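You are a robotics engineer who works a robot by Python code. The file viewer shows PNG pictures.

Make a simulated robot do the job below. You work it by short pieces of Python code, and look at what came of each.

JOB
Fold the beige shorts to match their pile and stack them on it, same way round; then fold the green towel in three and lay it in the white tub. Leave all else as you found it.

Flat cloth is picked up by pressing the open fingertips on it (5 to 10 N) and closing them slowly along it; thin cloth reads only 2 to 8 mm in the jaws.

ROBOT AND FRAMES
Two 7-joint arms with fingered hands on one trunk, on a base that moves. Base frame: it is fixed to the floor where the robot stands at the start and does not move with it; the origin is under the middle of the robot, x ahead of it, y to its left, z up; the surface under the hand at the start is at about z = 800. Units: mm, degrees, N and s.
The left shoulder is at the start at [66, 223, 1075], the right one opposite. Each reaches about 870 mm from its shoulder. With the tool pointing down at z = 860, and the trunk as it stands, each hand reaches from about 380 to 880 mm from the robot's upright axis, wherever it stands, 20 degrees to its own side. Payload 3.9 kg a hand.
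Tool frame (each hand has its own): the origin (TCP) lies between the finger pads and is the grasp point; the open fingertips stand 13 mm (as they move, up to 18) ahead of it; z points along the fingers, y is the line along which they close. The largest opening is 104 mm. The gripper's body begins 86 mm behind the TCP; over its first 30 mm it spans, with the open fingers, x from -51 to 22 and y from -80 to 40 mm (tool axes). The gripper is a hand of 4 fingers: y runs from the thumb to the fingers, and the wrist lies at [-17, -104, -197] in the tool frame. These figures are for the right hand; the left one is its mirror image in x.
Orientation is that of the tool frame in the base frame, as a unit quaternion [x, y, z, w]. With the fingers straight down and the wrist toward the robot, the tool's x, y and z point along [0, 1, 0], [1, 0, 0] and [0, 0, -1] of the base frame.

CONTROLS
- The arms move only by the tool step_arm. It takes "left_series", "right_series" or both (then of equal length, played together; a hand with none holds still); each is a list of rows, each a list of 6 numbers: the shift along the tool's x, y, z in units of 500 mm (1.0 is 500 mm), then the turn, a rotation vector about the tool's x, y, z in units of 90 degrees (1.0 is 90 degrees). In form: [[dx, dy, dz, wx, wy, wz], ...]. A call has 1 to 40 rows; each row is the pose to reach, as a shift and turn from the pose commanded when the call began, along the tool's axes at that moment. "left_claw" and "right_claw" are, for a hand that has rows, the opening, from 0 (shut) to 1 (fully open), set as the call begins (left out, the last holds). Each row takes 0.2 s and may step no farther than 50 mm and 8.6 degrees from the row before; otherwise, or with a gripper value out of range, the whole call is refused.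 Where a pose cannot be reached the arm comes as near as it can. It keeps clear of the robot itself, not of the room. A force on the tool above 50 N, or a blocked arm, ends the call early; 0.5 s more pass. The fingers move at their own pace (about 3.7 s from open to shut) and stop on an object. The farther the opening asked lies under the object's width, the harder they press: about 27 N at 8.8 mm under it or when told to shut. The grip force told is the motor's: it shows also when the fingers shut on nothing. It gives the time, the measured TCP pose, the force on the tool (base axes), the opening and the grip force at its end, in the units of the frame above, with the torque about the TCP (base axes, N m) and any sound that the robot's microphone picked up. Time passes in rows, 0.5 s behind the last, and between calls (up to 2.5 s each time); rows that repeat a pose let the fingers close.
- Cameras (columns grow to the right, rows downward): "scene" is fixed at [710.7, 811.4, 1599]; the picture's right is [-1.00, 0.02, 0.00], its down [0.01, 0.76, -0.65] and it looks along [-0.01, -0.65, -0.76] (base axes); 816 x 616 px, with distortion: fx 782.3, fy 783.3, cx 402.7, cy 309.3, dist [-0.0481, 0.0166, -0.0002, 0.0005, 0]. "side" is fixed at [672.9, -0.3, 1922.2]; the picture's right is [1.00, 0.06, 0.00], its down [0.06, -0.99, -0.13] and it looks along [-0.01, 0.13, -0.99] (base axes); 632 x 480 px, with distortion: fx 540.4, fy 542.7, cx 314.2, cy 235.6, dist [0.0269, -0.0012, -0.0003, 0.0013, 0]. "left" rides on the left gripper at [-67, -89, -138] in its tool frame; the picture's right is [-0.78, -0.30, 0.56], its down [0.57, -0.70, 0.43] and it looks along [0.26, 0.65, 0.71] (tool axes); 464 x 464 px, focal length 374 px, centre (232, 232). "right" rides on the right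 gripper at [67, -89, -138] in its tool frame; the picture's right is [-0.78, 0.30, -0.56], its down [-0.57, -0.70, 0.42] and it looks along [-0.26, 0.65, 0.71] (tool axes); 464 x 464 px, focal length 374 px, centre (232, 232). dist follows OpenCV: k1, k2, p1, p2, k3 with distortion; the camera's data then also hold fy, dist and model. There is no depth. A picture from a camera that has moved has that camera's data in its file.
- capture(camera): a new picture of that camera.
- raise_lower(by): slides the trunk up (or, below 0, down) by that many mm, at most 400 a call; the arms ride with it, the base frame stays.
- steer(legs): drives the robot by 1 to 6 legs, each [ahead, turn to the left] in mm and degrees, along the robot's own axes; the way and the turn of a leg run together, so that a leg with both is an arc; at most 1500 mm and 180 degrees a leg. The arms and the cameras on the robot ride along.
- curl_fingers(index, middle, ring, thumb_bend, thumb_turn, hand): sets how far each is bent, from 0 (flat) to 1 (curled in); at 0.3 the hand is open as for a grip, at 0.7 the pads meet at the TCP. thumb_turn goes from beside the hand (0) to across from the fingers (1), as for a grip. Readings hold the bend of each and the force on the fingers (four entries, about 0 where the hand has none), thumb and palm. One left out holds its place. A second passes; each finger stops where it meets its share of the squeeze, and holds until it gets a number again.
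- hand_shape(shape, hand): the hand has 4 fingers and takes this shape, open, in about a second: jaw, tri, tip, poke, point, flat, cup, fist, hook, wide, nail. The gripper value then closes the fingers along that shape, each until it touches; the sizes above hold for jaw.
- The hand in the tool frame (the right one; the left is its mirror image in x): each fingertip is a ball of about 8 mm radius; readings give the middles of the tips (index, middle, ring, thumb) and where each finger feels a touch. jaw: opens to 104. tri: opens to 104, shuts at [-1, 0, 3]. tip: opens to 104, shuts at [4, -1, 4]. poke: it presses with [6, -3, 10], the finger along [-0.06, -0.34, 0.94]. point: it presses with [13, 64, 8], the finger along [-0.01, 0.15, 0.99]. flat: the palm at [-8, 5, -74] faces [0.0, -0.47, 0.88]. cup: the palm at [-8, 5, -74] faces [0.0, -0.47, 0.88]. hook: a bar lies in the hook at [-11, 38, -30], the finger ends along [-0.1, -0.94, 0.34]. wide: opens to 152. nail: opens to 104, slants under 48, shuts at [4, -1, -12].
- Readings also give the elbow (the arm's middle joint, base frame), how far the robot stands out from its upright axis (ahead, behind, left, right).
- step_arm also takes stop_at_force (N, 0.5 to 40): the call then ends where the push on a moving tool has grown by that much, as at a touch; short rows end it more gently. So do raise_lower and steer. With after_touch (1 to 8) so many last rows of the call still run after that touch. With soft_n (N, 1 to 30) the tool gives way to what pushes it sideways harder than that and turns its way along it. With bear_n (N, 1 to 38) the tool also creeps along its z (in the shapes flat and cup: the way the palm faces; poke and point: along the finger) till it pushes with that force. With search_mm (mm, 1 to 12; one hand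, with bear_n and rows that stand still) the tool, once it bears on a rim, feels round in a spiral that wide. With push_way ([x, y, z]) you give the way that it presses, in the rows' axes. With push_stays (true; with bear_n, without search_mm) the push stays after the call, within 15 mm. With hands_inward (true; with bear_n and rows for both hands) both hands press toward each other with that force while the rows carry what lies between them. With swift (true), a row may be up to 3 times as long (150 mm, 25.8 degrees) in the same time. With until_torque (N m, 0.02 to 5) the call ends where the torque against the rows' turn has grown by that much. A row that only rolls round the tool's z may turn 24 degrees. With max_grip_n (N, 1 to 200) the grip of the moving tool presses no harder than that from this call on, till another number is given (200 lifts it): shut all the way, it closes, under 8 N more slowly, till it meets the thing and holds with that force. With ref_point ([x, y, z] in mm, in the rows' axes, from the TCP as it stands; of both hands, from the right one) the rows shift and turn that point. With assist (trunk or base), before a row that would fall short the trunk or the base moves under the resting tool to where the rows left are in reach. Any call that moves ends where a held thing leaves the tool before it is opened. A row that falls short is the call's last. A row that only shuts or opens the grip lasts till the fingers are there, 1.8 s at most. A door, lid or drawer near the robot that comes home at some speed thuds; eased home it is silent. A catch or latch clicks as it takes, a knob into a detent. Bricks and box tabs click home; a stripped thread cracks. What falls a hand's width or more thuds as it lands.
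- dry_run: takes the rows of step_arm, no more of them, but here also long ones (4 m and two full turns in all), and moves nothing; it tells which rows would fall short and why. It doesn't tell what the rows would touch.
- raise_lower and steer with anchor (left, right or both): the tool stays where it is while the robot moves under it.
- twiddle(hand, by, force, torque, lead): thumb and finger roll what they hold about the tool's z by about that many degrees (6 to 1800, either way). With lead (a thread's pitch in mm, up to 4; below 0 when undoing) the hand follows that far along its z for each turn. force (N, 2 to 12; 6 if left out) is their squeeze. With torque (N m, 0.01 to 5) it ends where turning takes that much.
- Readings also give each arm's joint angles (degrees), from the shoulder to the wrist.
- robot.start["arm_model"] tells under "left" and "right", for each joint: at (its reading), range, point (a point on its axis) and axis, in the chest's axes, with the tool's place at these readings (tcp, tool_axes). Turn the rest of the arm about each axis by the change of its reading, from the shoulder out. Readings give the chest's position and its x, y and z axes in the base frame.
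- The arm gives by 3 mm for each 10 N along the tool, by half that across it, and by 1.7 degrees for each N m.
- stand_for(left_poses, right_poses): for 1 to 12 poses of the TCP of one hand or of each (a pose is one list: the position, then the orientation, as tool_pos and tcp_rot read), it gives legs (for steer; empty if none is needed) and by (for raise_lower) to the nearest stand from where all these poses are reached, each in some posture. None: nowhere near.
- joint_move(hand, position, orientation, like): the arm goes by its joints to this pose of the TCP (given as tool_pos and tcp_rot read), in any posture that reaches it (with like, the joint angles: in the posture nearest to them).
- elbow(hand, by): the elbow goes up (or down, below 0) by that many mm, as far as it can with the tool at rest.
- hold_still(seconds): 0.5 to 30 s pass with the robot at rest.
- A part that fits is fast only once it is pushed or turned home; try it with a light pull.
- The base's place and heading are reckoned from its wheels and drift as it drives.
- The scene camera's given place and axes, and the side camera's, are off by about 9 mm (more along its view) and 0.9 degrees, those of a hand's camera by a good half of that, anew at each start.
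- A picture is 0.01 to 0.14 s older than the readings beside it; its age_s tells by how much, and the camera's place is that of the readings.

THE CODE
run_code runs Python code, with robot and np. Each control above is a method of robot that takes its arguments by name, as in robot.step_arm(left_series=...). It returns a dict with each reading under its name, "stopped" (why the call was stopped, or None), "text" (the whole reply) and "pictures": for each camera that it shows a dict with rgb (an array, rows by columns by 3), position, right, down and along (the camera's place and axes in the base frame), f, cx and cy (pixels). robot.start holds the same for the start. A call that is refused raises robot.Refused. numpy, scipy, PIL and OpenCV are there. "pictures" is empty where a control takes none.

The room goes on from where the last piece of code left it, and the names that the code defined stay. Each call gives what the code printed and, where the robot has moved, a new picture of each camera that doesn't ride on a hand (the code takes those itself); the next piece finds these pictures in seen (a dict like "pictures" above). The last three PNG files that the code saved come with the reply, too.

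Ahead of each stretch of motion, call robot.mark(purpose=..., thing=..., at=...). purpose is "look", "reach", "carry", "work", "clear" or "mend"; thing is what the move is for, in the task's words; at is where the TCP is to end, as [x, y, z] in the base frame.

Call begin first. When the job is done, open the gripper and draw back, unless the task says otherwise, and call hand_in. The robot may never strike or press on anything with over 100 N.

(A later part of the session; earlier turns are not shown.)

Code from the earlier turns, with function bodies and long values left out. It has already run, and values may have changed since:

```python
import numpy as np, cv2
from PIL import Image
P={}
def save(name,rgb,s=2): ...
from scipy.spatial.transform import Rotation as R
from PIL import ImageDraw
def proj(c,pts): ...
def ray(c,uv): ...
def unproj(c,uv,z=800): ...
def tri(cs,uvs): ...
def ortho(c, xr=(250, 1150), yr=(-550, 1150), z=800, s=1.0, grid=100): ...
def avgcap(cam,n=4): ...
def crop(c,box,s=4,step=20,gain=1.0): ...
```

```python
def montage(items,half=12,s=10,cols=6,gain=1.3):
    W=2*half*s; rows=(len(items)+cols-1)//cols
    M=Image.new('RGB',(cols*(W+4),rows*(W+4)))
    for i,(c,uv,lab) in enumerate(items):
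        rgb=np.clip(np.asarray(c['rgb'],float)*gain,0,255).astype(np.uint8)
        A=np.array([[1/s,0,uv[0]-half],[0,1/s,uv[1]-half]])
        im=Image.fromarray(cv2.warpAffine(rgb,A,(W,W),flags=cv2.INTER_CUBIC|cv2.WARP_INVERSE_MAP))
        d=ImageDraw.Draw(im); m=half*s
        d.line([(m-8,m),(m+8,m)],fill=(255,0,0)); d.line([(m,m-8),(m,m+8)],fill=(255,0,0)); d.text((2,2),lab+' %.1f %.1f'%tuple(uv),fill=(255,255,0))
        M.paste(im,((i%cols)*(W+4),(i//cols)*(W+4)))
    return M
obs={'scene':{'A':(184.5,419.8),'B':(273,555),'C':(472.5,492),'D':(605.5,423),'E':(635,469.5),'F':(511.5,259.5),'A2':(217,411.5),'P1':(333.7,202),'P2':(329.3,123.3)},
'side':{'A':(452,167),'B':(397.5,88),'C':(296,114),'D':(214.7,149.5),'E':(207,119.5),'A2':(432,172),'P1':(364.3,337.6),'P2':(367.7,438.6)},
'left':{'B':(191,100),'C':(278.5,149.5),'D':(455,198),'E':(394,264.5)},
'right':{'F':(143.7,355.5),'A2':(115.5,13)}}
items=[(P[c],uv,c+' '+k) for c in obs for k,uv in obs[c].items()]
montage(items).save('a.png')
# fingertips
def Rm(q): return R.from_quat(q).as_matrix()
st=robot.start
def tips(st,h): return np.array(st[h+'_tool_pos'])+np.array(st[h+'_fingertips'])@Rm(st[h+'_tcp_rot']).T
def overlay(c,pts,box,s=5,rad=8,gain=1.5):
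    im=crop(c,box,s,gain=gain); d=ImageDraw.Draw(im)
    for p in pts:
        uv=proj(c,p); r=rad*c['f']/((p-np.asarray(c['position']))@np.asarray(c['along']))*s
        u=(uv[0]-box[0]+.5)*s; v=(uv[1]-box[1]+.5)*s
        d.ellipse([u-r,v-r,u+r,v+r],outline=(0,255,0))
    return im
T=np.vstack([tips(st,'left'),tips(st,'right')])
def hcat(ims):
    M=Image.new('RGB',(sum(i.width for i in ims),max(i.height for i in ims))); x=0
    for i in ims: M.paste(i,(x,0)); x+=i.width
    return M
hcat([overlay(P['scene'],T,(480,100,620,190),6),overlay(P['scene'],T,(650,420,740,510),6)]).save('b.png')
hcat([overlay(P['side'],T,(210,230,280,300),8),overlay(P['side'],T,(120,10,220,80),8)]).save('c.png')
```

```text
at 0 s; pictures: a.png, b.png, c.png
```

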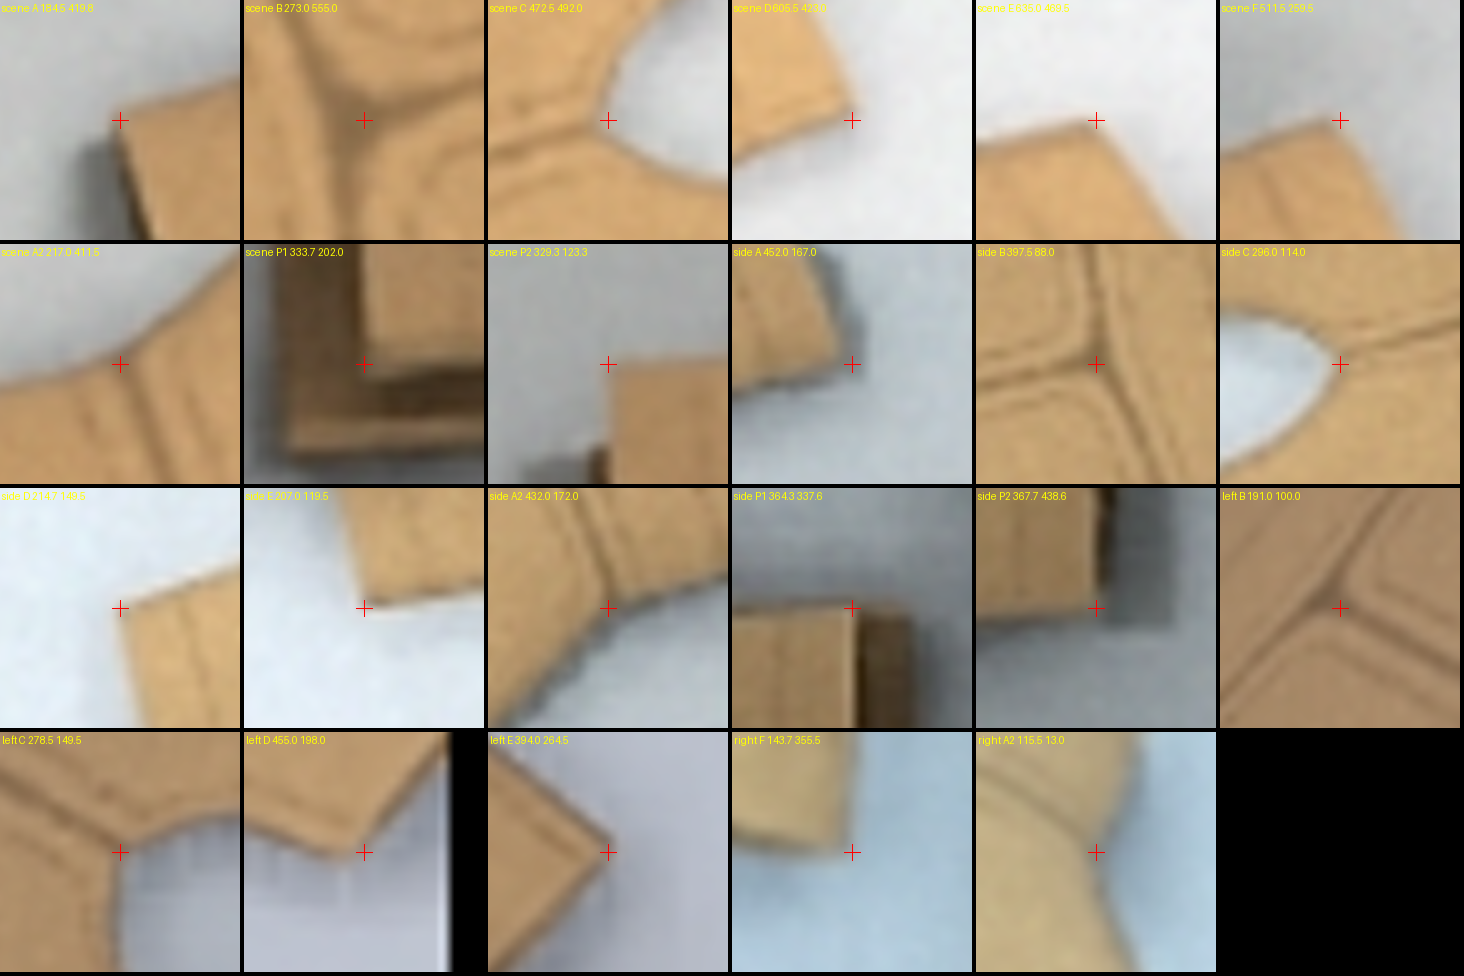

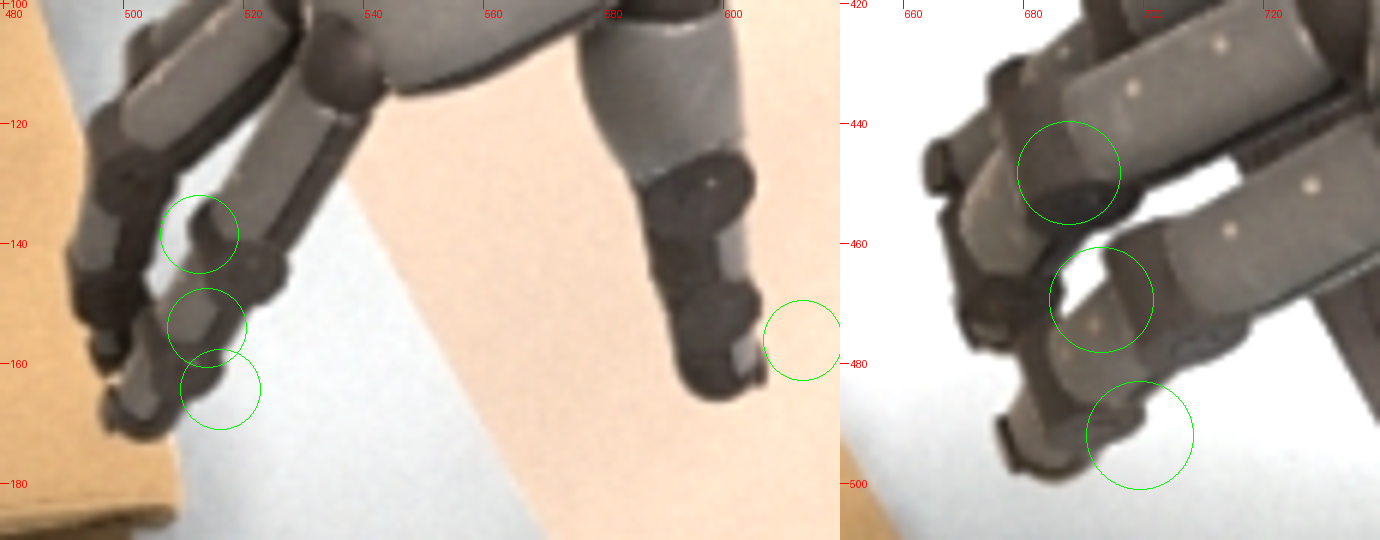

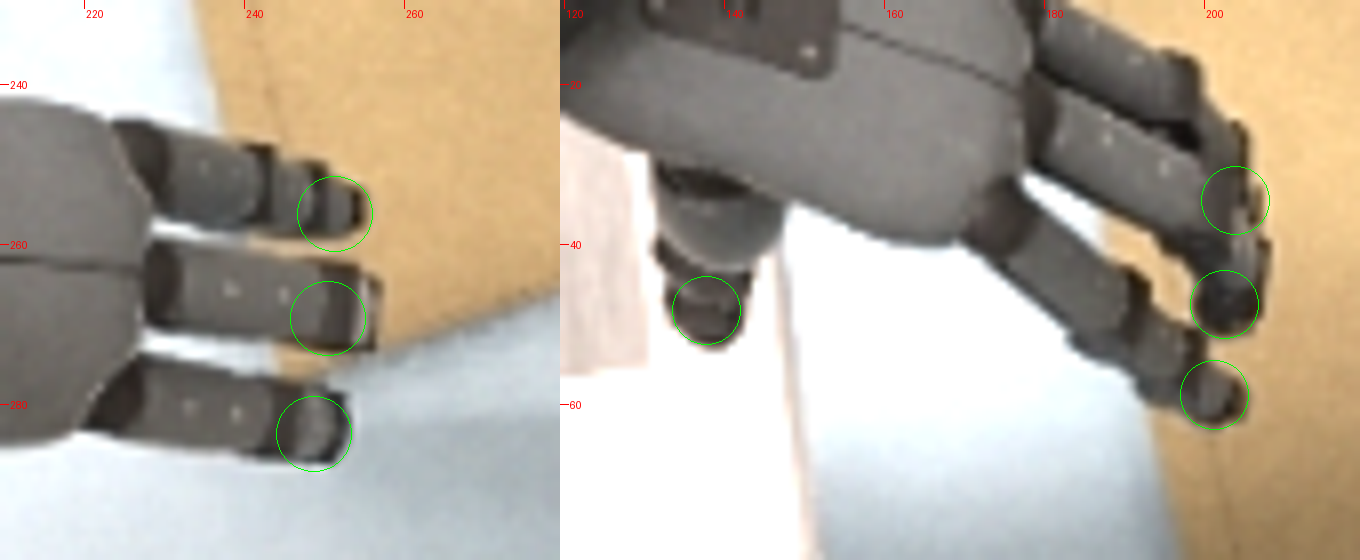

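```python
from scipy.optimize import least_squares
obs={'scene':{'A':(183.8,418.8),'B':(272.0,554.2),'C':(471.4,492.8),'D':(606.2,422.6),'E':(634.6,469.3),'F':(511.0,259.0),'A2':(217,410.6),'P1':(333.9,202.2),'P2':(329.2,122.9)},
'side':{'A':(451.3,167.3),'B':(397.6,87.6),'C':(296,112.6),'D':(214.7,149.6),'E':(207,119.6),'A2':(432.8,171.8),'P1':(364.5,337.6),'P2':(367.8,438.9),'F':(244.6,277.6)},
'left':{'B':(189.7,98.6),'C':(278.5,149.1),'D':(453.8,199),'E':(394.3,263.9)},
'right':{'F':(143.0,355.6),'A2':(115.3,12.6)}}
TL=tips(st,'left');TR=tips(st,'right')
tobs=[('scene',TR[0],(503.3,166.3)),('scene',TR[3],(599,159.7)),('scene',TL[0],(685.3,491.2)),
('side',TR[0],(250.5,255)),('side',TR[1],(250.5,267.8)),('side',TR[2],(248.8,283)),('side',TL[0],(201.2,58.8)),('side',TL[1],(203,47.5)),('side',TL[3],(138,48.7))]
def adj(c,p):
    d=dict(c); Q=R.from_rotvec(np.radians(p[3:6])).as_matrix()
    d['position']=np.asarray(c['position'])+p[:3]
    for k in ['right','down','along']: d[k]=Q@np.asarray(c[k])
    return d
names=['A','B','C','D','E','F','A2','P1','P2']
cams=['scene','side','left','right']
X0=np.array([unproj(P['side'],obs['side'][k],830 if k[0]=='P' else 803)[0] for k in names])
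def res(v):
    cp=v[:24].reshape(4,6); X=v[24:24+27].reshape(-1,3); z0=v[-1]; r=[]
    C={c:adj(P[c],cp[i]) for i,c in enumerate(cams)}
    for c in obs:
        for k,uv in obs[c].items(): r+=list((proj(C[c],X[names.index(k)])-uv)/0.6)
    for c,p,uv in tobs: r+=list((proj(C[c],p)-uv)/2.0)
    for i in range(4):
        s=1 if i<2 else .55
        r+=list(cp[i,:3]/(6*s))+list(cp[i,3:]/(.55*s))
    r+=list((X[:7,2]-z0)/1.5); r.append((z0-804)/5); r.append((X[7,2]-X[8,2])/2)
    return np.array(r)
sol=least_squares(res,np.r_[np.zeros(24),X0.ravel(),803])
np.set_printoptions(precision=1,suppress=True,linewidth=160)
CP={c:sol.x[6*i:6*i+6] for i,c in enumerate(cams)}
with np.printoptions(precision=2): print(CP)
FX=dict(zip(names,sol.x[24:51].reshape(-1,3))); print(FX,sol.x[-1],sol.cost); print(sol.fun)
def cal(c,name): return adj(c,CP[name]) if name in('scene','side') else c
a=ortho(cal(P['side'],'side'),yr=(-550,750),s=1.1,z=sol.x[-1]); b=ortho(cal(P['scene'],'scene'),yr=(-550,750),s=1.1,z=sol.x[-1])
Image.blend(a,b,.5).save('a.png')
```

```text
{'scene': array([ -5.65, -35.77,  -4.46,   0.62,   0.85,  -0.36]), 'side': array([ 4.12,  1.78, -9.47, -0.25,  0.43, -0.25]), 'left': array([ 7.56, -9.61,  3.58, -0.46, -0.21,  0.16]), 'right': array([ 3.92, -0.39, -1.34, -0.03, -0.12, -0.32])}
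{'A': array([934.2, 291.3, 820.5]), 'B': array([819.2, 455.2, 821.5]), 'C': array([609.2, 389.6, 820.7]), 'D': array([445.1, 303.7, 819.9]), 'E': array([425.2, 366.2, 821.4]), 'F': array([526.3,  42.4, 820.3]), 'A2': array([897.1, 280.7, 820.5]), 'P1': array([771.2, -62.1, 830.3]), 'P2': array([ 785.2, -251.3,  828.8])} 820.487885394529 112.99163362370254
[-0.5 -0.1 -0.  -0.   0.2  0.2  0.3 -0.   0.6  1.1  0.6 -0.1 -0.3  0.   0.   0.5 -0.2 -0.6 -0.9  0.   0.3  0.2 -0.   1.2  0.2 -0.   0.6  0.1 -0.6 -0.6  0.
  0.4 -0.2 -0.4  0.6  0.6  0.2  0.4 -0.5  0.  -0.1 -0.1  0.5 -0.6 -0.2 -0.2  0.3  0.2  0.3  3.6  2.2  3.  -3.8 -9.4  0.9 -0.1  0.5  0.1  0.5 -0.2 -0.2 -1.5
 -0.5 -1.5 -0.5 -1.5 -0.9 -6.  -0.7  1.1  1.5 -0.7  0.7  0.3 -1.6 -0.5  0.8 -0.5  2.3 -2.9  1.1 -1.5 -0.7  0.5  1.2 -0.1 -0.4 -0.1 -0.4 -1.1 -0.   0.7  0.1
 -0.4  0.6 -0.1  0.   3.3  0.8]
at 0 s; pictures: a.png
```

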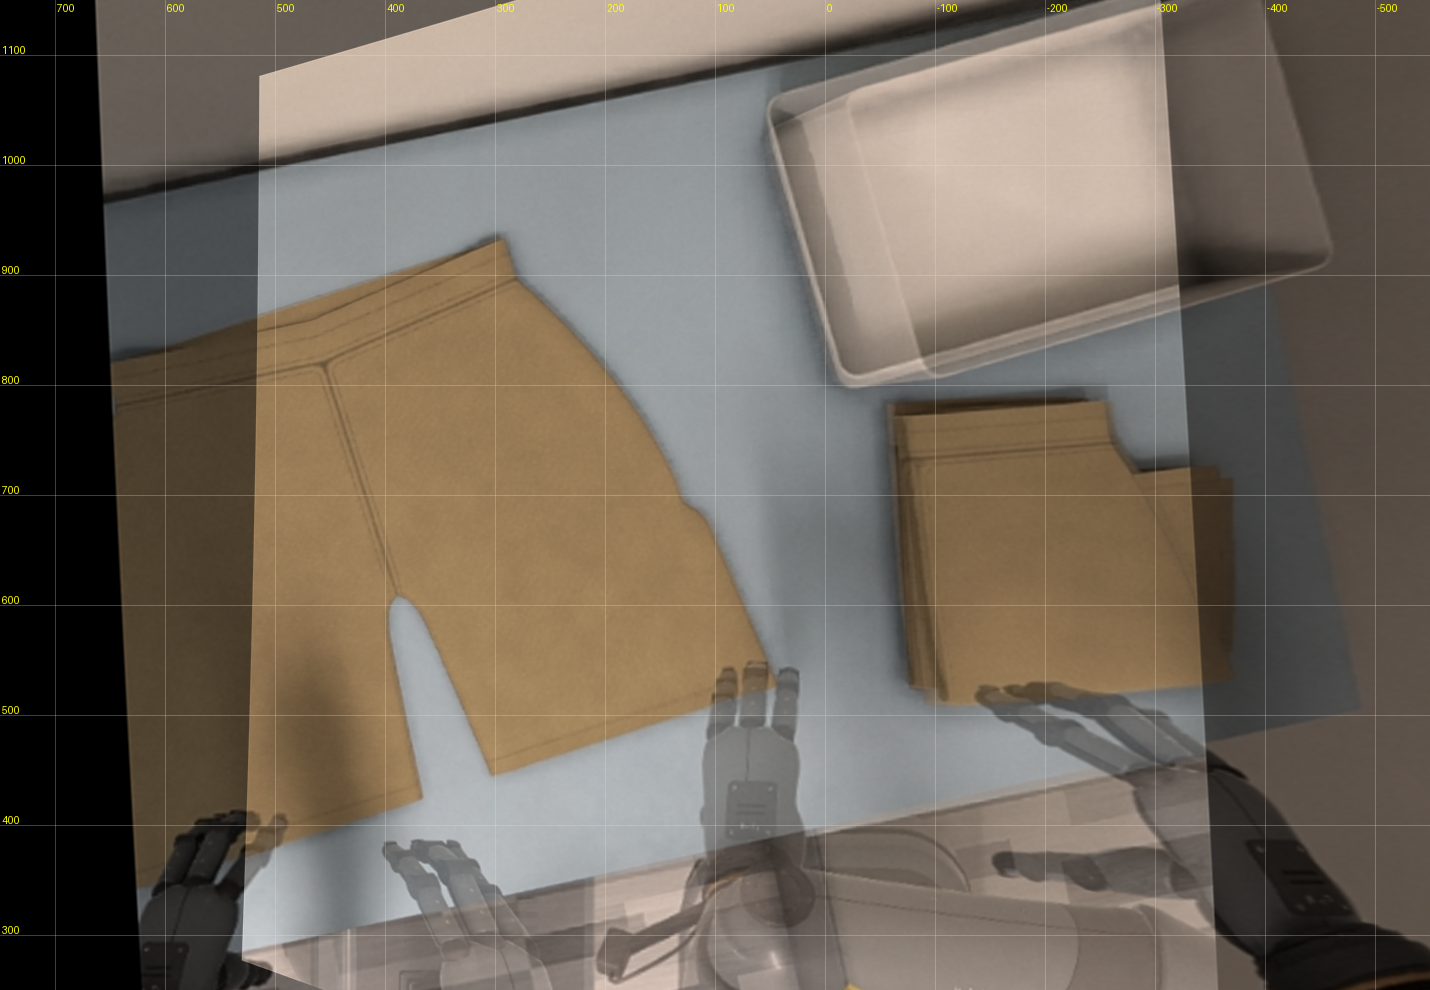

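```python
tobs[2]=('scene',TL[2],(685.3,491.2))
sol=least_squares(res,np.r_[np.zeros(24),X0.ravel(),803])
CP={c:sol.x[6*i:6*i+6] for i,c in enumerate(cams)}
with np.printoptions(precision=2): print(CP)
FX=dict(zip(names,sol.x[24:51].reshape(-1,3))); print(FX,sol.x[-1],sol.cost); print(sol.fun)
a=ortho(cal(P['side'],'side'),yr=(-550,750),s=1.1,z=sol.x[-1]); b=ortho(cal(P['scene'],'scene'),yr=(-550,750),s=1.1,z=sol.x[-1])
Image.blend(a,b,.5).save('a.png')
Sc=cal(P['scene'],'scene'); Sd=cal(P['side'],'side')
print('table corner',unproj(Sc,[(489,47)],800),'edge',unproj(Sd,[(150,60),(197,470)],800),unproj(Sc,[(600,243),(800,606)],800))
print('back',unproj(Sd,[(470,10),(520,260)],800))
print('tub rim near-left',tri([Sc,Sd],[(311,193),(380,315)]),'far-left',tri([Sc,Sd],[(127,230),(513,289)]))
print('pile fold-left',tri([Sc,Sd],[(508.5,184),(232,345)]))
```

```text
{'scene': array([-3.7 ,  0.56, -0.15, -0.12,  0.62, -0.37]), 'side': array([ 2.04, -2.63,  6.54, -0.01,  0.09, -0.18]), 'left': array([ 0.21,  0.28, -0.98, -0.01,  0.11,  0.24]), 'right': array([ 0.84,  2.22, -3.76,  0.09,  0.13, -0.27])}
{'A': array([947.1, 300.6, 805.3]), 'B': array([828. , 470.7, 805.2]), 'C': array([611.3, 402.7, 804.4]), 'D': array([441.8, 313.4, 803.5]), 'E': array([421.3, 378.2, 804.7]), 'F': array([525.7,  42.8, 806. ]), 'A2': array([908.7, 289.7, 805.4]), 'P1': array([778.2, -62.6, 822.3]), 'P2': array([ 792.4, -256.6,  822.7])} 804.9020957288697 8.755384874701413
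[-0.2  0.1  0.1 -0.1  0.1 -0.3 -0.2 -0.6  0.1  0.2 -0.1  0.3 -0.   0.1  0.2 -0.1  0.   0.1 -0.4  0.3  0.4 -0.2  0.   0.5 -0.3 -0.7  0.4 -0.9 -0.1 -0.4  0.3
 -0.1  0.   0.1 -0.3  1.2  0.2  0.2 -0.5  0.2 -0.1  0.   0.4 -0.2 -0.3 -0.2  0.2  0.3  0.2  0.   0.6 -0.5 -0.5  1.   0.5  0.1  0.1  0.1  0.1 -0.3 -0.   0.3
 -0.3  0.3  0.   0.2 -0.6  0.1 -0.  -0.2  1.1 -0.7  0.3 -0.4  1.1 -0.   0.2 -0.3  0.1  0.1 -0.3 -0.   0.4  0.8  0.3  0.7 -1.1  0.3  0.4 -0.9  0.3  0.2 -0.4
 -0.9 -0.1  0.7  0.3  0.2 -0.2]
table corner [[ 500.2 -525.2  800. ]] edge [[ 285.1  505.1  800. ]
 [ 458.4 -339.4  800. ]] [[389.8   5.9 800. ]
 [280.8 538.3 800. ]]
back [[ 980.   657.4  800. ]
 [1095.7  112.9  800. ]]
tub rim near-left (array([802.7, -15.6, 881.1]), [2.476221720989707, 2.476221720989385]) far-left (array([1051. ,   48.1,  876.5]), [3.054555586058968, 3.054555586058683])
pile fold-left (array([515. , -91.7, 829.8]), [1.330121732053901, 1.3301217320539074])
at 0 s; pictures: a.png
```

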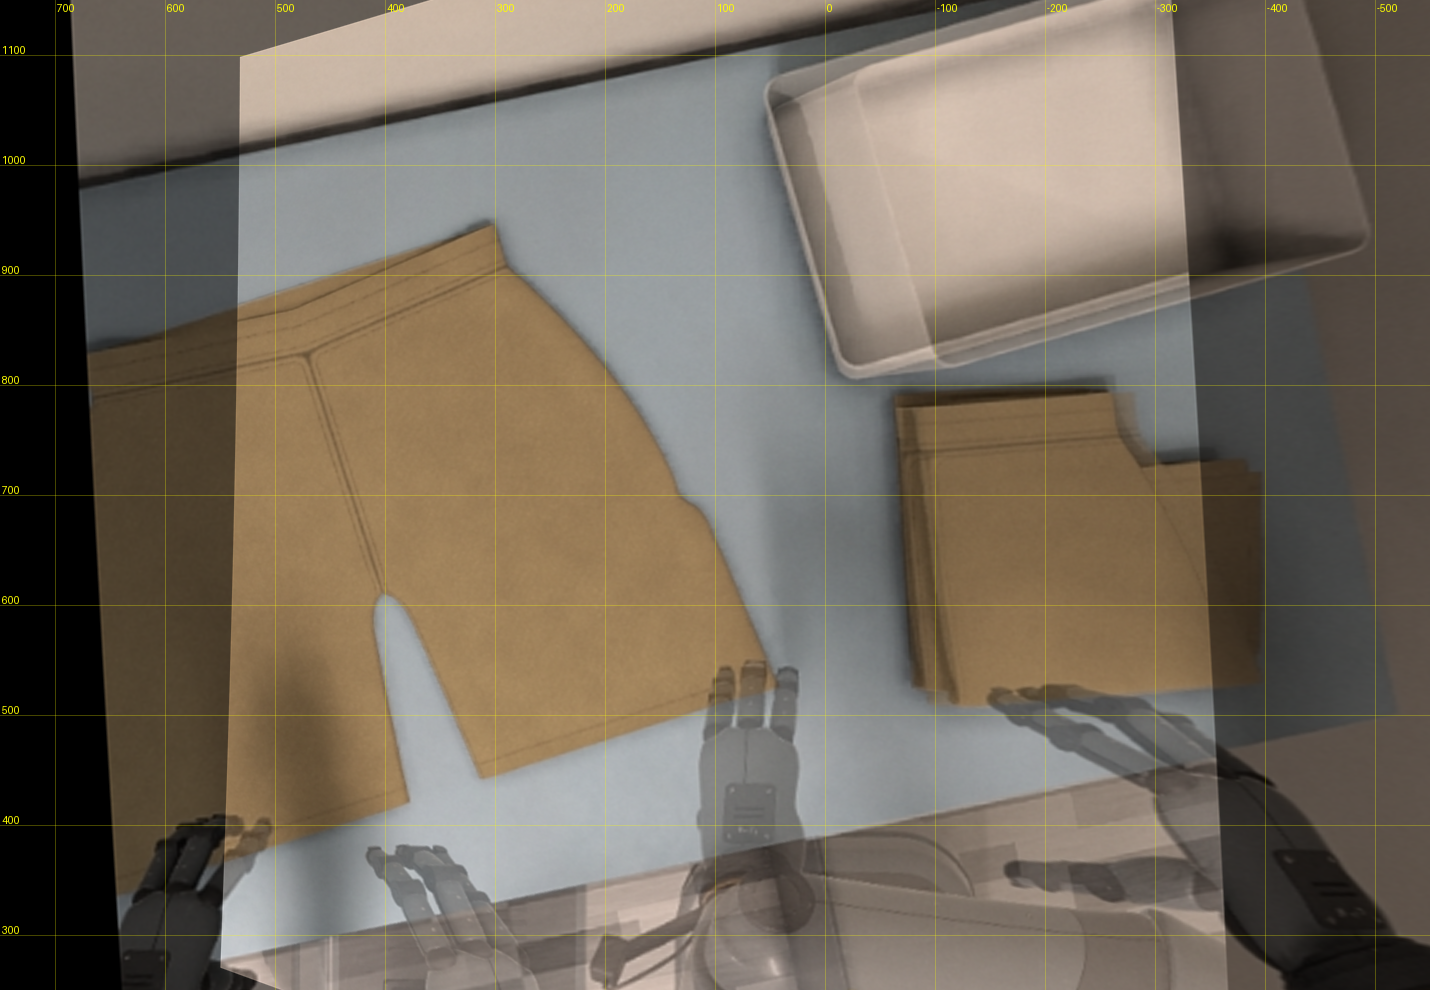

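```python
AM=robot.start['arm_model']
def fk(h,q):
    m=AM[h]; Rr=np.eye(3); t=np.zeros(3); pts=[]; axs=[]
    for i in range(7):
        p=np.array(m['point'][i]); a=np.array(m['axis'][i]); a=a/np.linalg.norm(a)
        pts.append(Rr@p+t); axs.append(Rr@a)
        th=np.radians(q[i]-m['at'][i]); K=np.array([[0,-a[2],a[1]],[a[2],0,-a[0]],[-a[1],a[0],0]])
        Q=np.eye(3)+np.sin(th)*K+(1-np.cos(th))*K@K
        t=Rr@(p-Q@p)+t; Rr=Rr@Q
    return Rr@np.array(m['tcp'])+t, Rr@np.array(m['tool_axes']).T, np.array(pts), np.array(axs)
for h in ['left','right']:
    p,Q,pts,ax=fk(h,AM[h]['at']); print(h,p,np.linalg.norm(np.diff(pts,axis=0),axis=1))
    p,Q,pts,ax=fk(h,[0,0,0,0,0,0,0]); print(p,'\n',pts,'\n',np.round(ax,2).tolist())
C0=FX['C'][:2]; ang=17.5
U=np.array([np.cos(np.radians(ang)),np.sin(np.radians(ang))]); V=np.array([-U[1],U[0]])
def S(u,v,z=815): return np.r_[C0+u*U+v*V,z]
def ori(yaw,roll=0,pitch=0):
    # tool y along heading yaw; roll about tool y, pitch about tool x
    B=np.array([[0,1,0],[1,0,0],[0,0,-1.]])
    return R.from_euler('z',yaw,degrees=True).as_matrix()@B@R.from_euler('YX',[roll,pitch],degrees=True).as_matrix()
def pose(p,Q): return [float(x) for x in list(p)+list(R.from_matrix(Q).as_quat())]
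for lab,L,Rr in [('far=right',[pose(S(-150,290),ori(ang)),pose(S(-150,-290),ori(ang-50))],[pose(S(240,180),ori(ang+20)),pose(S(240,-180),ori(ang))]),
                 ('far=left',[pose(S(240,180),ori(ang)),pose(S(240,-180),ori(ang-20))],[pose(S(-150,290),ori(ang+50)),pose(S(-150,-290),ori(ang))])]:
    r=robot.stand_for(left_poses=L,right_poses=Rr); print(lab,r['text'] if r else r)
```

```text
left [ 375.6  453.2 -113.9] [ 69.5  86.8 204.6 113.  239.9  55. ]
[  35.   267.9 -849.7] 
 [[  69.9  153.4    0.1]
 [  69.8  222.9    0.1]
 [  69.8  222.9  -86.7]
 [  99.7  222.9 -289. ]
 [  69.9  223.  -398.1]
 [  69.9  284.6 -629.9]
 [  69.9  284.6 -684.9]] 
 [[0.0, -0.96, -0.3], [1.0, -0.0, 0.0], [-0.0, -0.0, 1.0], [-0.0, -1.0, -0.0], [-0.0, -0.0, 1.0], [-0.0, -1.0, -0.0], [-0.0, -0.0, 1.0]]
right [501.   63.4 -71.9] [ 69.4  86.8 204.6 113.1 239.7  55. ]
[  35.2 -268.  -849.7] 
 [[  69.9 -153.7    0.1]
 [  69.9 -223.1    0.2]
 [  69.9 -223.2  -86.7]
 [  99.7 -223.1 -289.1]
 [  70.  -223.2 -398.1]
 [  70.  -284.7 -629.8]
 [  70.  -284.8 -684.9]] 
 [[0.0, -0.96, 0.3], [-1.0, -0.0, -0.0], [0.0, 0.0, -1.0], [0.0, -1.0, -0.0], [0.0, 0.0, -1.0], [0.0, -1.0, 0.0], [-0.0, -0.0, -1.0]]
far=right legs: [[0.0, 26.6], [335.4, 0.0], [0.0, 33.4]]
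by: 200.0
far=left legs: [[0.0, 51.3], [480.2, 0.0], [0.0, -51.3]]
by: 200.0
at 0 s; pictures: scene, side
```

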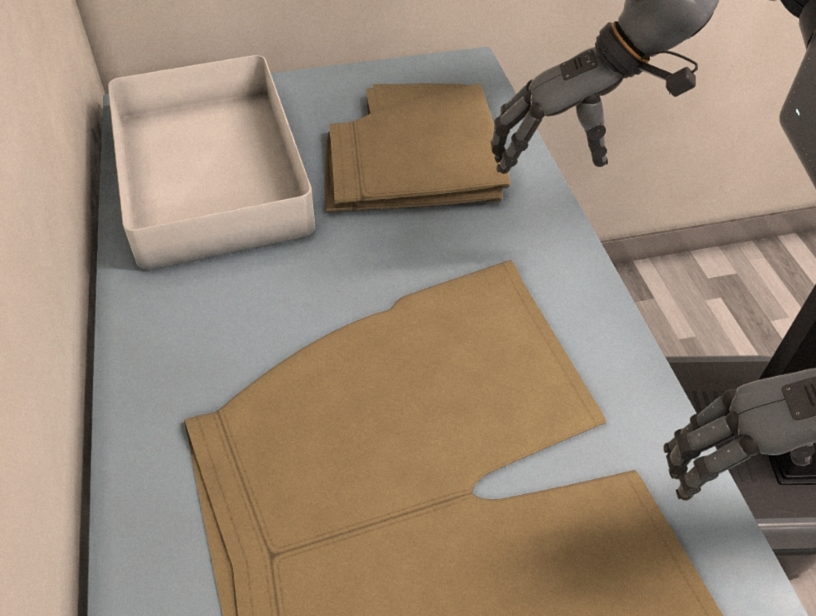

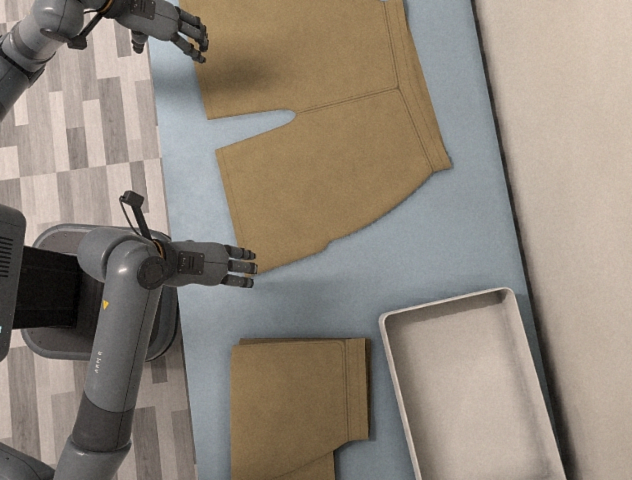

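```python
from scipy.spatial.transform import Slerp
ST=dict(robot.start)
CMD={h:(np.array(ST[h+'_tool_pos'],float),Rm(ST[h+'_tcp_rot'])) for h in['left','right']}
def torows(h,poses):
    p0,Q0=CMD[h]
    return [[float(x) for x in list(Q0.T@(np.asarray(p)-p0)/500)+list(np.degrees(R.from_matrix(Q0.T@Q).as_rotvec())/90)] for p,Q in poses]
r=robot.dry_run(left_series=torows('left',[(np.array([400,600,900.]),ori(-20)),(np.array([400,600,830.]),ori(-20))]))
print({k:v for k,v in r.items() if k!='pictures'})
r=robot.dry_run(right_series=torows('right',[(np.array([700,0,900.]),ori(10)),(np.array([900,0,830.]),ori(10))]))
print({k:v for k,v in r.items() if k!='pictures'})
```

```text
{'stopped': None, 'text': 'every row is in reach\nleft fingertips at the last pose, as now bent (base frame): [[451.0, 569.0, 827.0], [460.0, 590.0, 826.0], [468.0, 612.0, 830.0], [344.0, 621.0, 829.0]]', 'every row is in reach': '', 'left fingertips at the last pose, as now bent (base frame)': [[451.0, 569.0, 827.0], [460.0, 590.0, 826.0], [468.0, 612.0, 830.0], [344.0, 621.0, 829.0]]}
{'stopped': None, 'text': 'right hand would fall short: row 2 (row 2: joint 7 at its end (1 is at the shoulder); short by 112.0 mm and 0.0 degrees; no clear posture reaches the last pose from here; it does with the base 200.0 mm ahead and 0.0 to the left; with assist the robot looks for a place from which the rows are in reach)\nright fingertips at the last pose, as now bent (base frame): [[956.0, 21.0, 827.0], [961.0, -1.0, 826.0], [964.0, -25.0, 830.0], [841.0, -11.0, 829.0]]', 'right hand would fall short': 'row 2 (row 2: joint 7 at its end (1 is at the shoulder); short by 112.0 mm and 0.0 degrees; no clear posture reaches the last pose from here; it does with the base 200.0 mm ahead and 0.0 to the left; with assist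 the robot looks for a place from which the rows are in reach)', 'right fingertips at the last pose, as now bent (base frame)': [[956.0, 21.0, 827.0], [961.0, -1.0, 826.0], [964.0, -25.0, 830.0], [841.0, -11.0, 829.0]]}
at 0 s; pictures: scene, side
```

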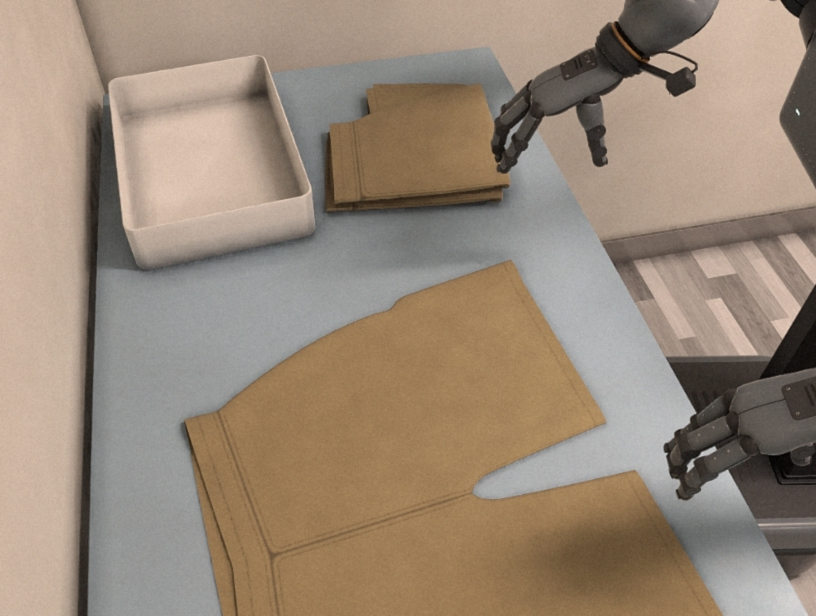

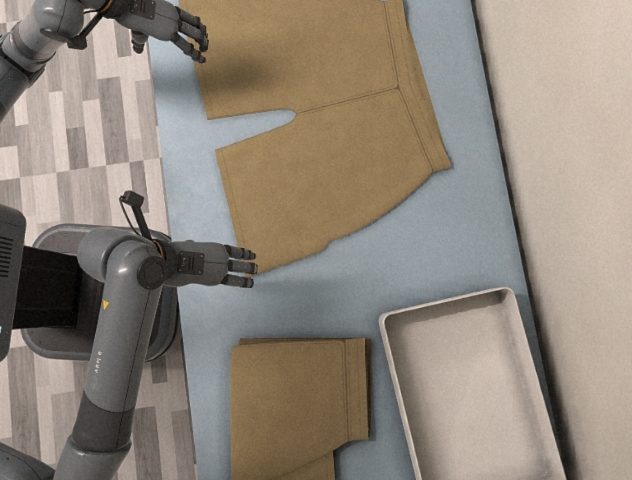

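```python
LIM=np.array(AM['left']['range'])
# zero-pose model, for speed
ZM={}
for h in['left','right']:
    p,Q,pts,ax=fk(h,[0]*7)
    Ks=[np.array([[0,-a[2],a[1]],[a[2],0,-a[0]],[-a[1],a[0],0]]) for a in ax]
    ZM[h]=(p,Q,pts,ax,Ks,[K@K for K in Ks])
I3=np.eye(3)
def fk(h,q):
    p0,Q0,P_,A_,Ks,K2=ZM[h]; Rr=I3; t=np.zeros(3); pts=np.empty((7,3)); axs=np.empty((7,3))
    th=np.radians(q); s=np.sin(th); c=1-np.cos(th)
    for i in range(7):
        pts[i]=Rr@P_[i]+t; axs[i]=Rr@A_[i]
        Rr=Rr@(I3+s[i]*Ks[i]+c[i]*K2[i]); t=pts[i]-Rr@P_[i]
    return Rr@p0+t,Rr@Q0,pts,axs
def rotlog(M):
    return cv2.Rodrigues(M)[0].ravel()
def ik(h,p,Q,q0,it=60,pull=None,gain=0.0):
    q=np.array(q0,float)
    for k in range(it):
        pp,QQ,pts,ax=fk(h,q)
        e=np.r_[(p-pp)/300,rotlog(Q@QQ.T)]
        J=np.vstack([np.cross(ax,pp-pts).T/300,ax.T])
        w=np.ones(7)
        dq=J.T@np.linalg.solve(J@J.T+1e-3*np.eye(6),e)
        blk=((q<=LIM[:,0]+1e-6)&(dq<0))|((q>=LIM[:,1]-1e-6)&(dq>0))
        if blk.any():
            J=J*(~blk); dq=J.T@np.linalg.solve(J@J.T+1e-3*np.eye(6),e)
        if gain and k<it-10:
            N=np.eye(7)-np.linalg.pinv(J,1e-3)@J
            if pull is None:
                m=25; g=np.clip((LIM[:,0]+m-q)/m,0,None)-np.clip((q-(LIM[:,1]-m))/m,0,None)
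            else: g=np.radians(np.asarray(pull)-q)
            dq=dq+gain*N@g
        n=np.abs(dq).max()
        if n>.4: dq*=.4/n
        q=np.clip(q+np.degrees(dq),LIM[:,0],LIM[:,1])
        if not gain and np.abs(e).max()<3e-4: break
    pp,QQ,pts,ax=fk(h,q)
    return q,np.linalg.norm(p-pp),np.degrees(np.linalg.norm(rotlog(Q@QQ.T))),pts
def tochest(base,p,Q):
    x,y,th,z=base; Z=R.from_euler('z',th,degrees=True).as_matrix()
    return Z.T@(np.asarray(p)-[x,y,z]),Z.T@Q
def fromchest(base,P_):
    x,y,th,z=base; Z=R.from_euler('z',th,degrees=True).as_matrix()
    return np.asarray(P_)@Z.T+[x,y,z]
TA=11.6; Nn=np.array([np.cos(np.radians(TA)),np.sin(np.radians(TA))]); Tt=np.array([-Nn[1],Nn[0]])
def B(n,t,thn,z=1074): xy=n*Nn+t*Tt; return (xy[0],xy[1],thn+TA,z)
def NT(p): p=np.asarray(p); return np.stack([p[...,:2]@Nn,p[...,:2]@Tt,p[...,2]],-1)
rng=np.random.default_rng(0)
def sols(h,base,p,Q,n=60):
    pc,Qc=tochest(base,p,Q); out=[]
    for i in range(n):
        q,e,a,pts=ik(h,pc,Qc,rng.uniform(LIM[:,0],LIM[:,1]))
        if e<1 and a<.5: out.append((np.min(np.minimum(q-LIM[:,0],LIM[:,1]-q)),q,NT(fromchest(base,pts[3]))))
    out.sort(key=lambda o:-o[0]); return out
def show(o,k=6):
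    print(len(o),'solutions')
    for m,q,e in o[:k]: print('  margin %.0f'%m,q.round(),'elbow',e.round())
b=B(90,200,52,1130)
print('R start');show(sols('right',b,S(262,170),ori(ang+35)))
print('L start');show(sols('left',b,S(-160,285),ori(ang-40)))
b=B(90,200,10,1130)
print('R end');show(sols('right',b,S(250,-165,825),ori(ang+10,0,30)))
print('R end');show(sols('right',b,S(250,-165,825),ori(ang+10,0,-30)))
b=B(90,200,-5,1130)
print('L end');show(sols('left',b,S(-160,-285),ori(ang-50)))
print(ori(0,0,30),ori(0,30,0))
```

```text
R start
35 solutions
  margin 56 [ 54.  62. -62.  58.  70. -41.  25.] elbow [ 601.  151. 1079.]
  margin 56 [ 50.  59. -51.  58.  65. -45.  23.] elbow [ 597.  152. 1061.]
  margin 49 [ 43.  35.  -1.  51.  29. -61.   3.] elbow [554. 208. 988.]
  margin 47 [ 45.  30.  10.  49.  20. -63.  -3.] elbow [543. 231. 985.]
  margin 45 [ 48.  24.  23.  47.   9. -63.  -9.] elbow [533. 256. 988.]
  margin 43 [ 52.  20.  33.  45.   0. -63. -14.] elbow [527. 274. 995.]
L start
25 solutions
  margin 48 [ 51.  25. -56.  96.  68. -65. -19.] elbow [ 64. 629. 980.]
  margin 47 [ 52.  25. -56.  97.  69. -64. -18.] elbow [ 63. 631. 983.]
  margin 47 [ 58.  30. -64.  97.  74. -57. -16.] elbow [  64.  650. 1016.]
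  margin 47 [ 60.  31. -66.  97.  76. -55. -15.] elbow [  65.  655. 1027.]
  margin 46 [ 64.  33. -70.  98.  79. -52. -14.] elbow [  67.  661. 1043.]
  margin 43 [  87.   34. -104.   78.  -47.   31.  127.] elbow [ 103.  666. 1147.]
R end
0 solutions
R end
32 solutions
  margin 52 [ 48.  34. -51.  54.   3. -19.  64.] elbow [452. -72. 988.]
  margin 52 [ 49.  35. -54.  54.   1. -18.  68.] elbow [454. -75. 993.]
  margin 52 [ 51.  36. -58.  54.  -0. -17.  73.] elbow [ 457.  -79. 1000.]
  margin 52 [ 51.  37. -60.  54.  -1. -17.  76.] elbow [ 459.  -80. 1003.]
  margin 50 [ 58.  41. -77.  52. -11. -14. 101.] elbow [ 471.  -88. 1034.]
  margin 44 [ 66.  44. -93.  49. -23. -12. 128.] elbow [ 483.  -86. 1066.]
L end
31 solutions
  margin 43 [  97.   20.  -97.   85. -116.   43. -117.] elbow [ 484.  358. 1175.]
  margin 42 [ 80.  23. -93. 102.  38. -56.  76.] elbow [ 484.  398. 1093.]
  margin 41 [  86.   21.  -87.   86. -123.   51. -123.] elbow [ 487.  380. 1127.]
  margin 41 [ 60.  18. -77. 100.  30. -68.  60.] elbow [ 452.  405. 1002.]
  margin 41 [  86.   21.  -86.   86. -123.   51. -124.] elbow [ 487.  380. 1125.]
  margin 39 [  83.   21.  -84.   86. -125.   53. -125.] elbow [ 487.  384. 1115.]
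[[ 0.   0.9 -0.5]
 [ 1.   0.   0. ]
 [ 0.  -0.5 -0.9]] [[ 0.   1.   0. ]
 [ 0.9  0.   0.5]
 [ 0.5  0.  -0.9]]
at 0 s; pictures: none, as the robot has not moved
```

```python
LOG=[]
def upd(r,pr=True):
    global ST
    if 'left_tool_pos' in r:
        ST={k:v for k,v in r.items() if k!='pictures'}; LOG.append(ST)
        for h in['left','right']: CMD[h]=(np.array(ST[h+'_tool_pos'],float),Rm(ST[h+'_tcp_rot']))
    if pr: rep()
    return r
def toS(p): p=np.asarray(p,float); d=p[...,:2]-C0; return np.stack([d@U,d@V,p[...,2]],-1)
def rep():
    print('t',ST['clock'],'stopped',ST['stopped'],'base',ST['robot x, y, heading'],'chest',ST['chest position'],'out',ST['stands out'])
    for h in['left','right']:
        print(' ',h,ST[h+'_tool_pos'],'S',toS(ST[h+'_tool_pos']),'F',ST[h+'_ft_force'],'w',ST[h+'_grip_width'],'g',ST[h+'_grasp_force'],'ff',ST[h+'_finger forces'])
        print('     q',ST[h+'_joint angles'],'elbow',ST[h+'_elbow'])
    ex={k:v for k,v in ST.items() if k not in robot.start}
    if ex: print('  extra',ex)
def cap(cam,n=1): return cal(avgcap(cam,n),cam)
robot.mark(purpose='reach',thing='beige shorts',at=[float(x) for x in S(255,165)])
r=upd(robot.steer(legs=[[0,52.6]]))
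H1={c:cap(c,2) for c in['left','right']}
save('a.png',np.hstack([H1['left']['rgb'],H1['right']['rgb']]),1.6)
```

```text
t 2.9 stopped None base [-1.3, 1.3, 53.4] chest [0.2, -0.1, 1074.0] out [580.0, 240.0, 520.0, 350.0]
  left [-140.8, 571.7, 960.0] S [-666.4  387.3  960. ] F [0.1, -0.2, 0.7] w 103.7 g 0.0 ff [0.0, 0.0, 0.1, 0.0, 0.0, 0.1]
     q [-9.8, 45.6, 46.7, 138.7, 66.5, -105.3, 10.6] elbow [-330.9, 299.9, 888.1]
  right [246.7, 441.1, 1001.9] S [-336.1  146.2 1001.9] F [-0.2, -0.1, -0.1] w 103.7 g 0.1 ff [0.1, 0.0, 0.0, 0.0, 0.0, 0.0]
     q [96.9, 41.4, -64.1, 99.2, -110.9, 92.4, -103.4] elbow [449.9, 117.1, 1168.0]
at 3 s; pictures: scene, side, a.png
```

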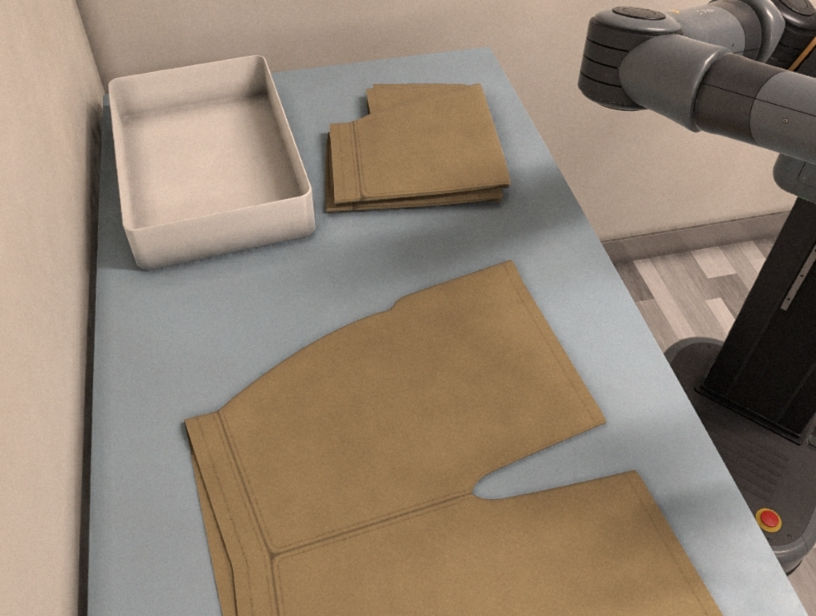

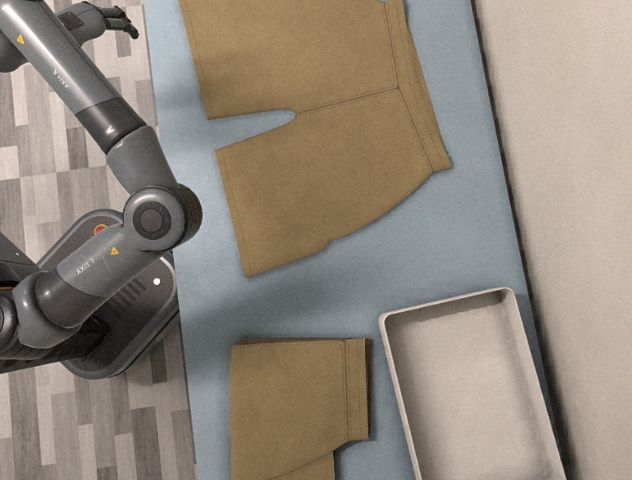

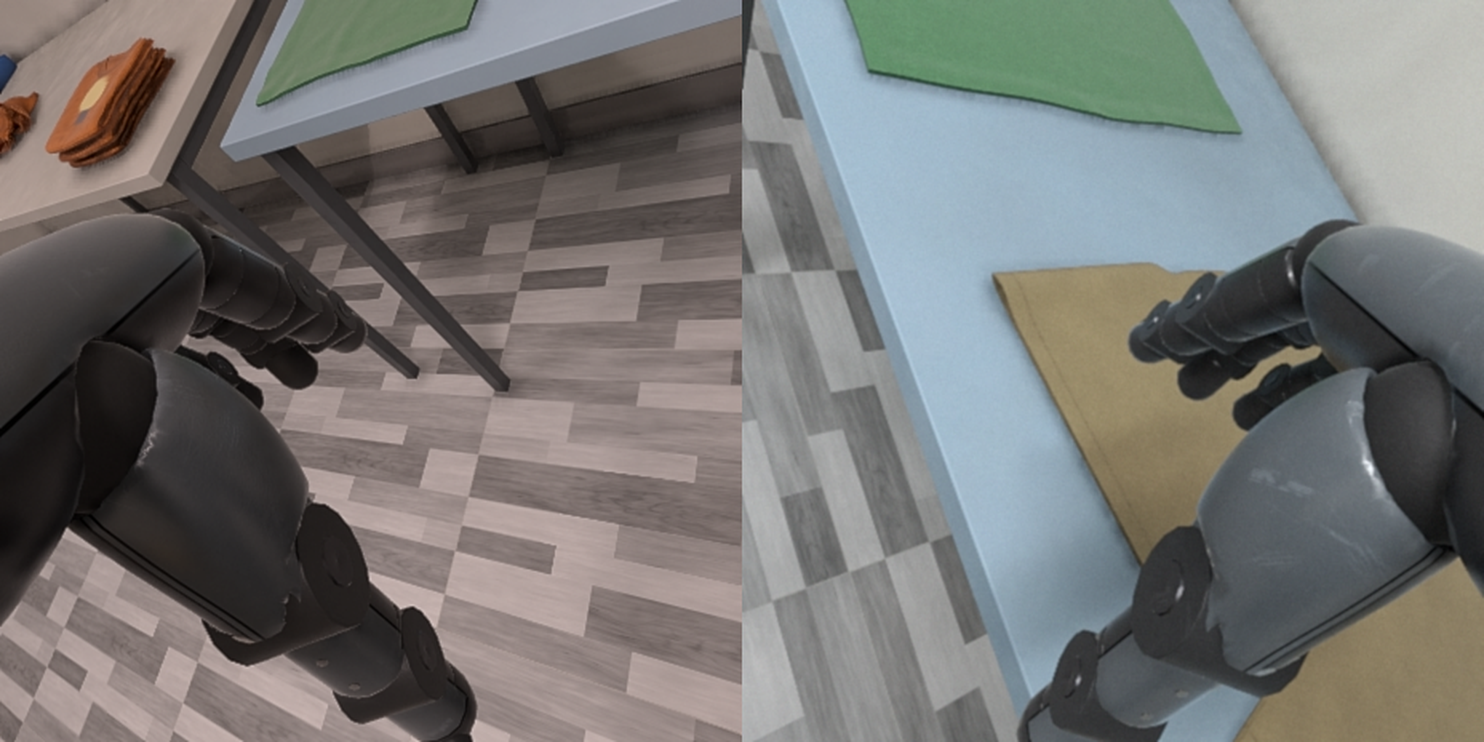

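```python
a=ortho(H1['right'],xr=(50,1050),yr=(300,1700),s=1,z=802); b=ortho(H1['left'],xr=(50,1050),yr=(300,1700),s=1,z=802)
Image.blend(a,b,.5).save('a.png')
for lab,uv,z in [('leg foot',(315,242),0),('leg2',(259,234),0),('back leg',(346,96),0),('table corner',(139,92),800),('towel fl',(161,65),802),('towel fr',(291,17),802)]:
    print(lab,NT(unproj(H1['left'],uv,z)))
for lab,uv,z in [('towel fr',(79,44),802),('towel br',(312,83),802),('hem',(156,170),804)]:
    X=unproj(H1['right'],uv,z); print(lab,NT(X),toS(X))
c1=cap('scene',2); c2=cap('side',2)
crop(c1,(600,100,816,616),2.5,gain=2.2).save('b.png'); crop(c2,(0,180,220,420),5,gain=2).save('c.png')
```

```text
leg foot [[ 411.9 1062.3    0. ]]
leg2 [[ 431.  1303.6    0. ]]
back leg [[1058.1 1085.6    0. ]]
table corner [[ 366.1 1075.3  800. ]]
towel fl [[ 420.3 1038.7  802. ]]
towel fr [[422.2 759.1 802. ]]
towel fr [[415.4 759.5 802. ]] [[-212.8  512.5  802. ]]
towel br [[900.3 769.  802. ]] [[270.5 472.1 802. ]]
hem [[452.8 574.9 804. ]] [[-194.5  325.   804. ]]
at 3 s; pictures: a.png, b.png, c.png
```

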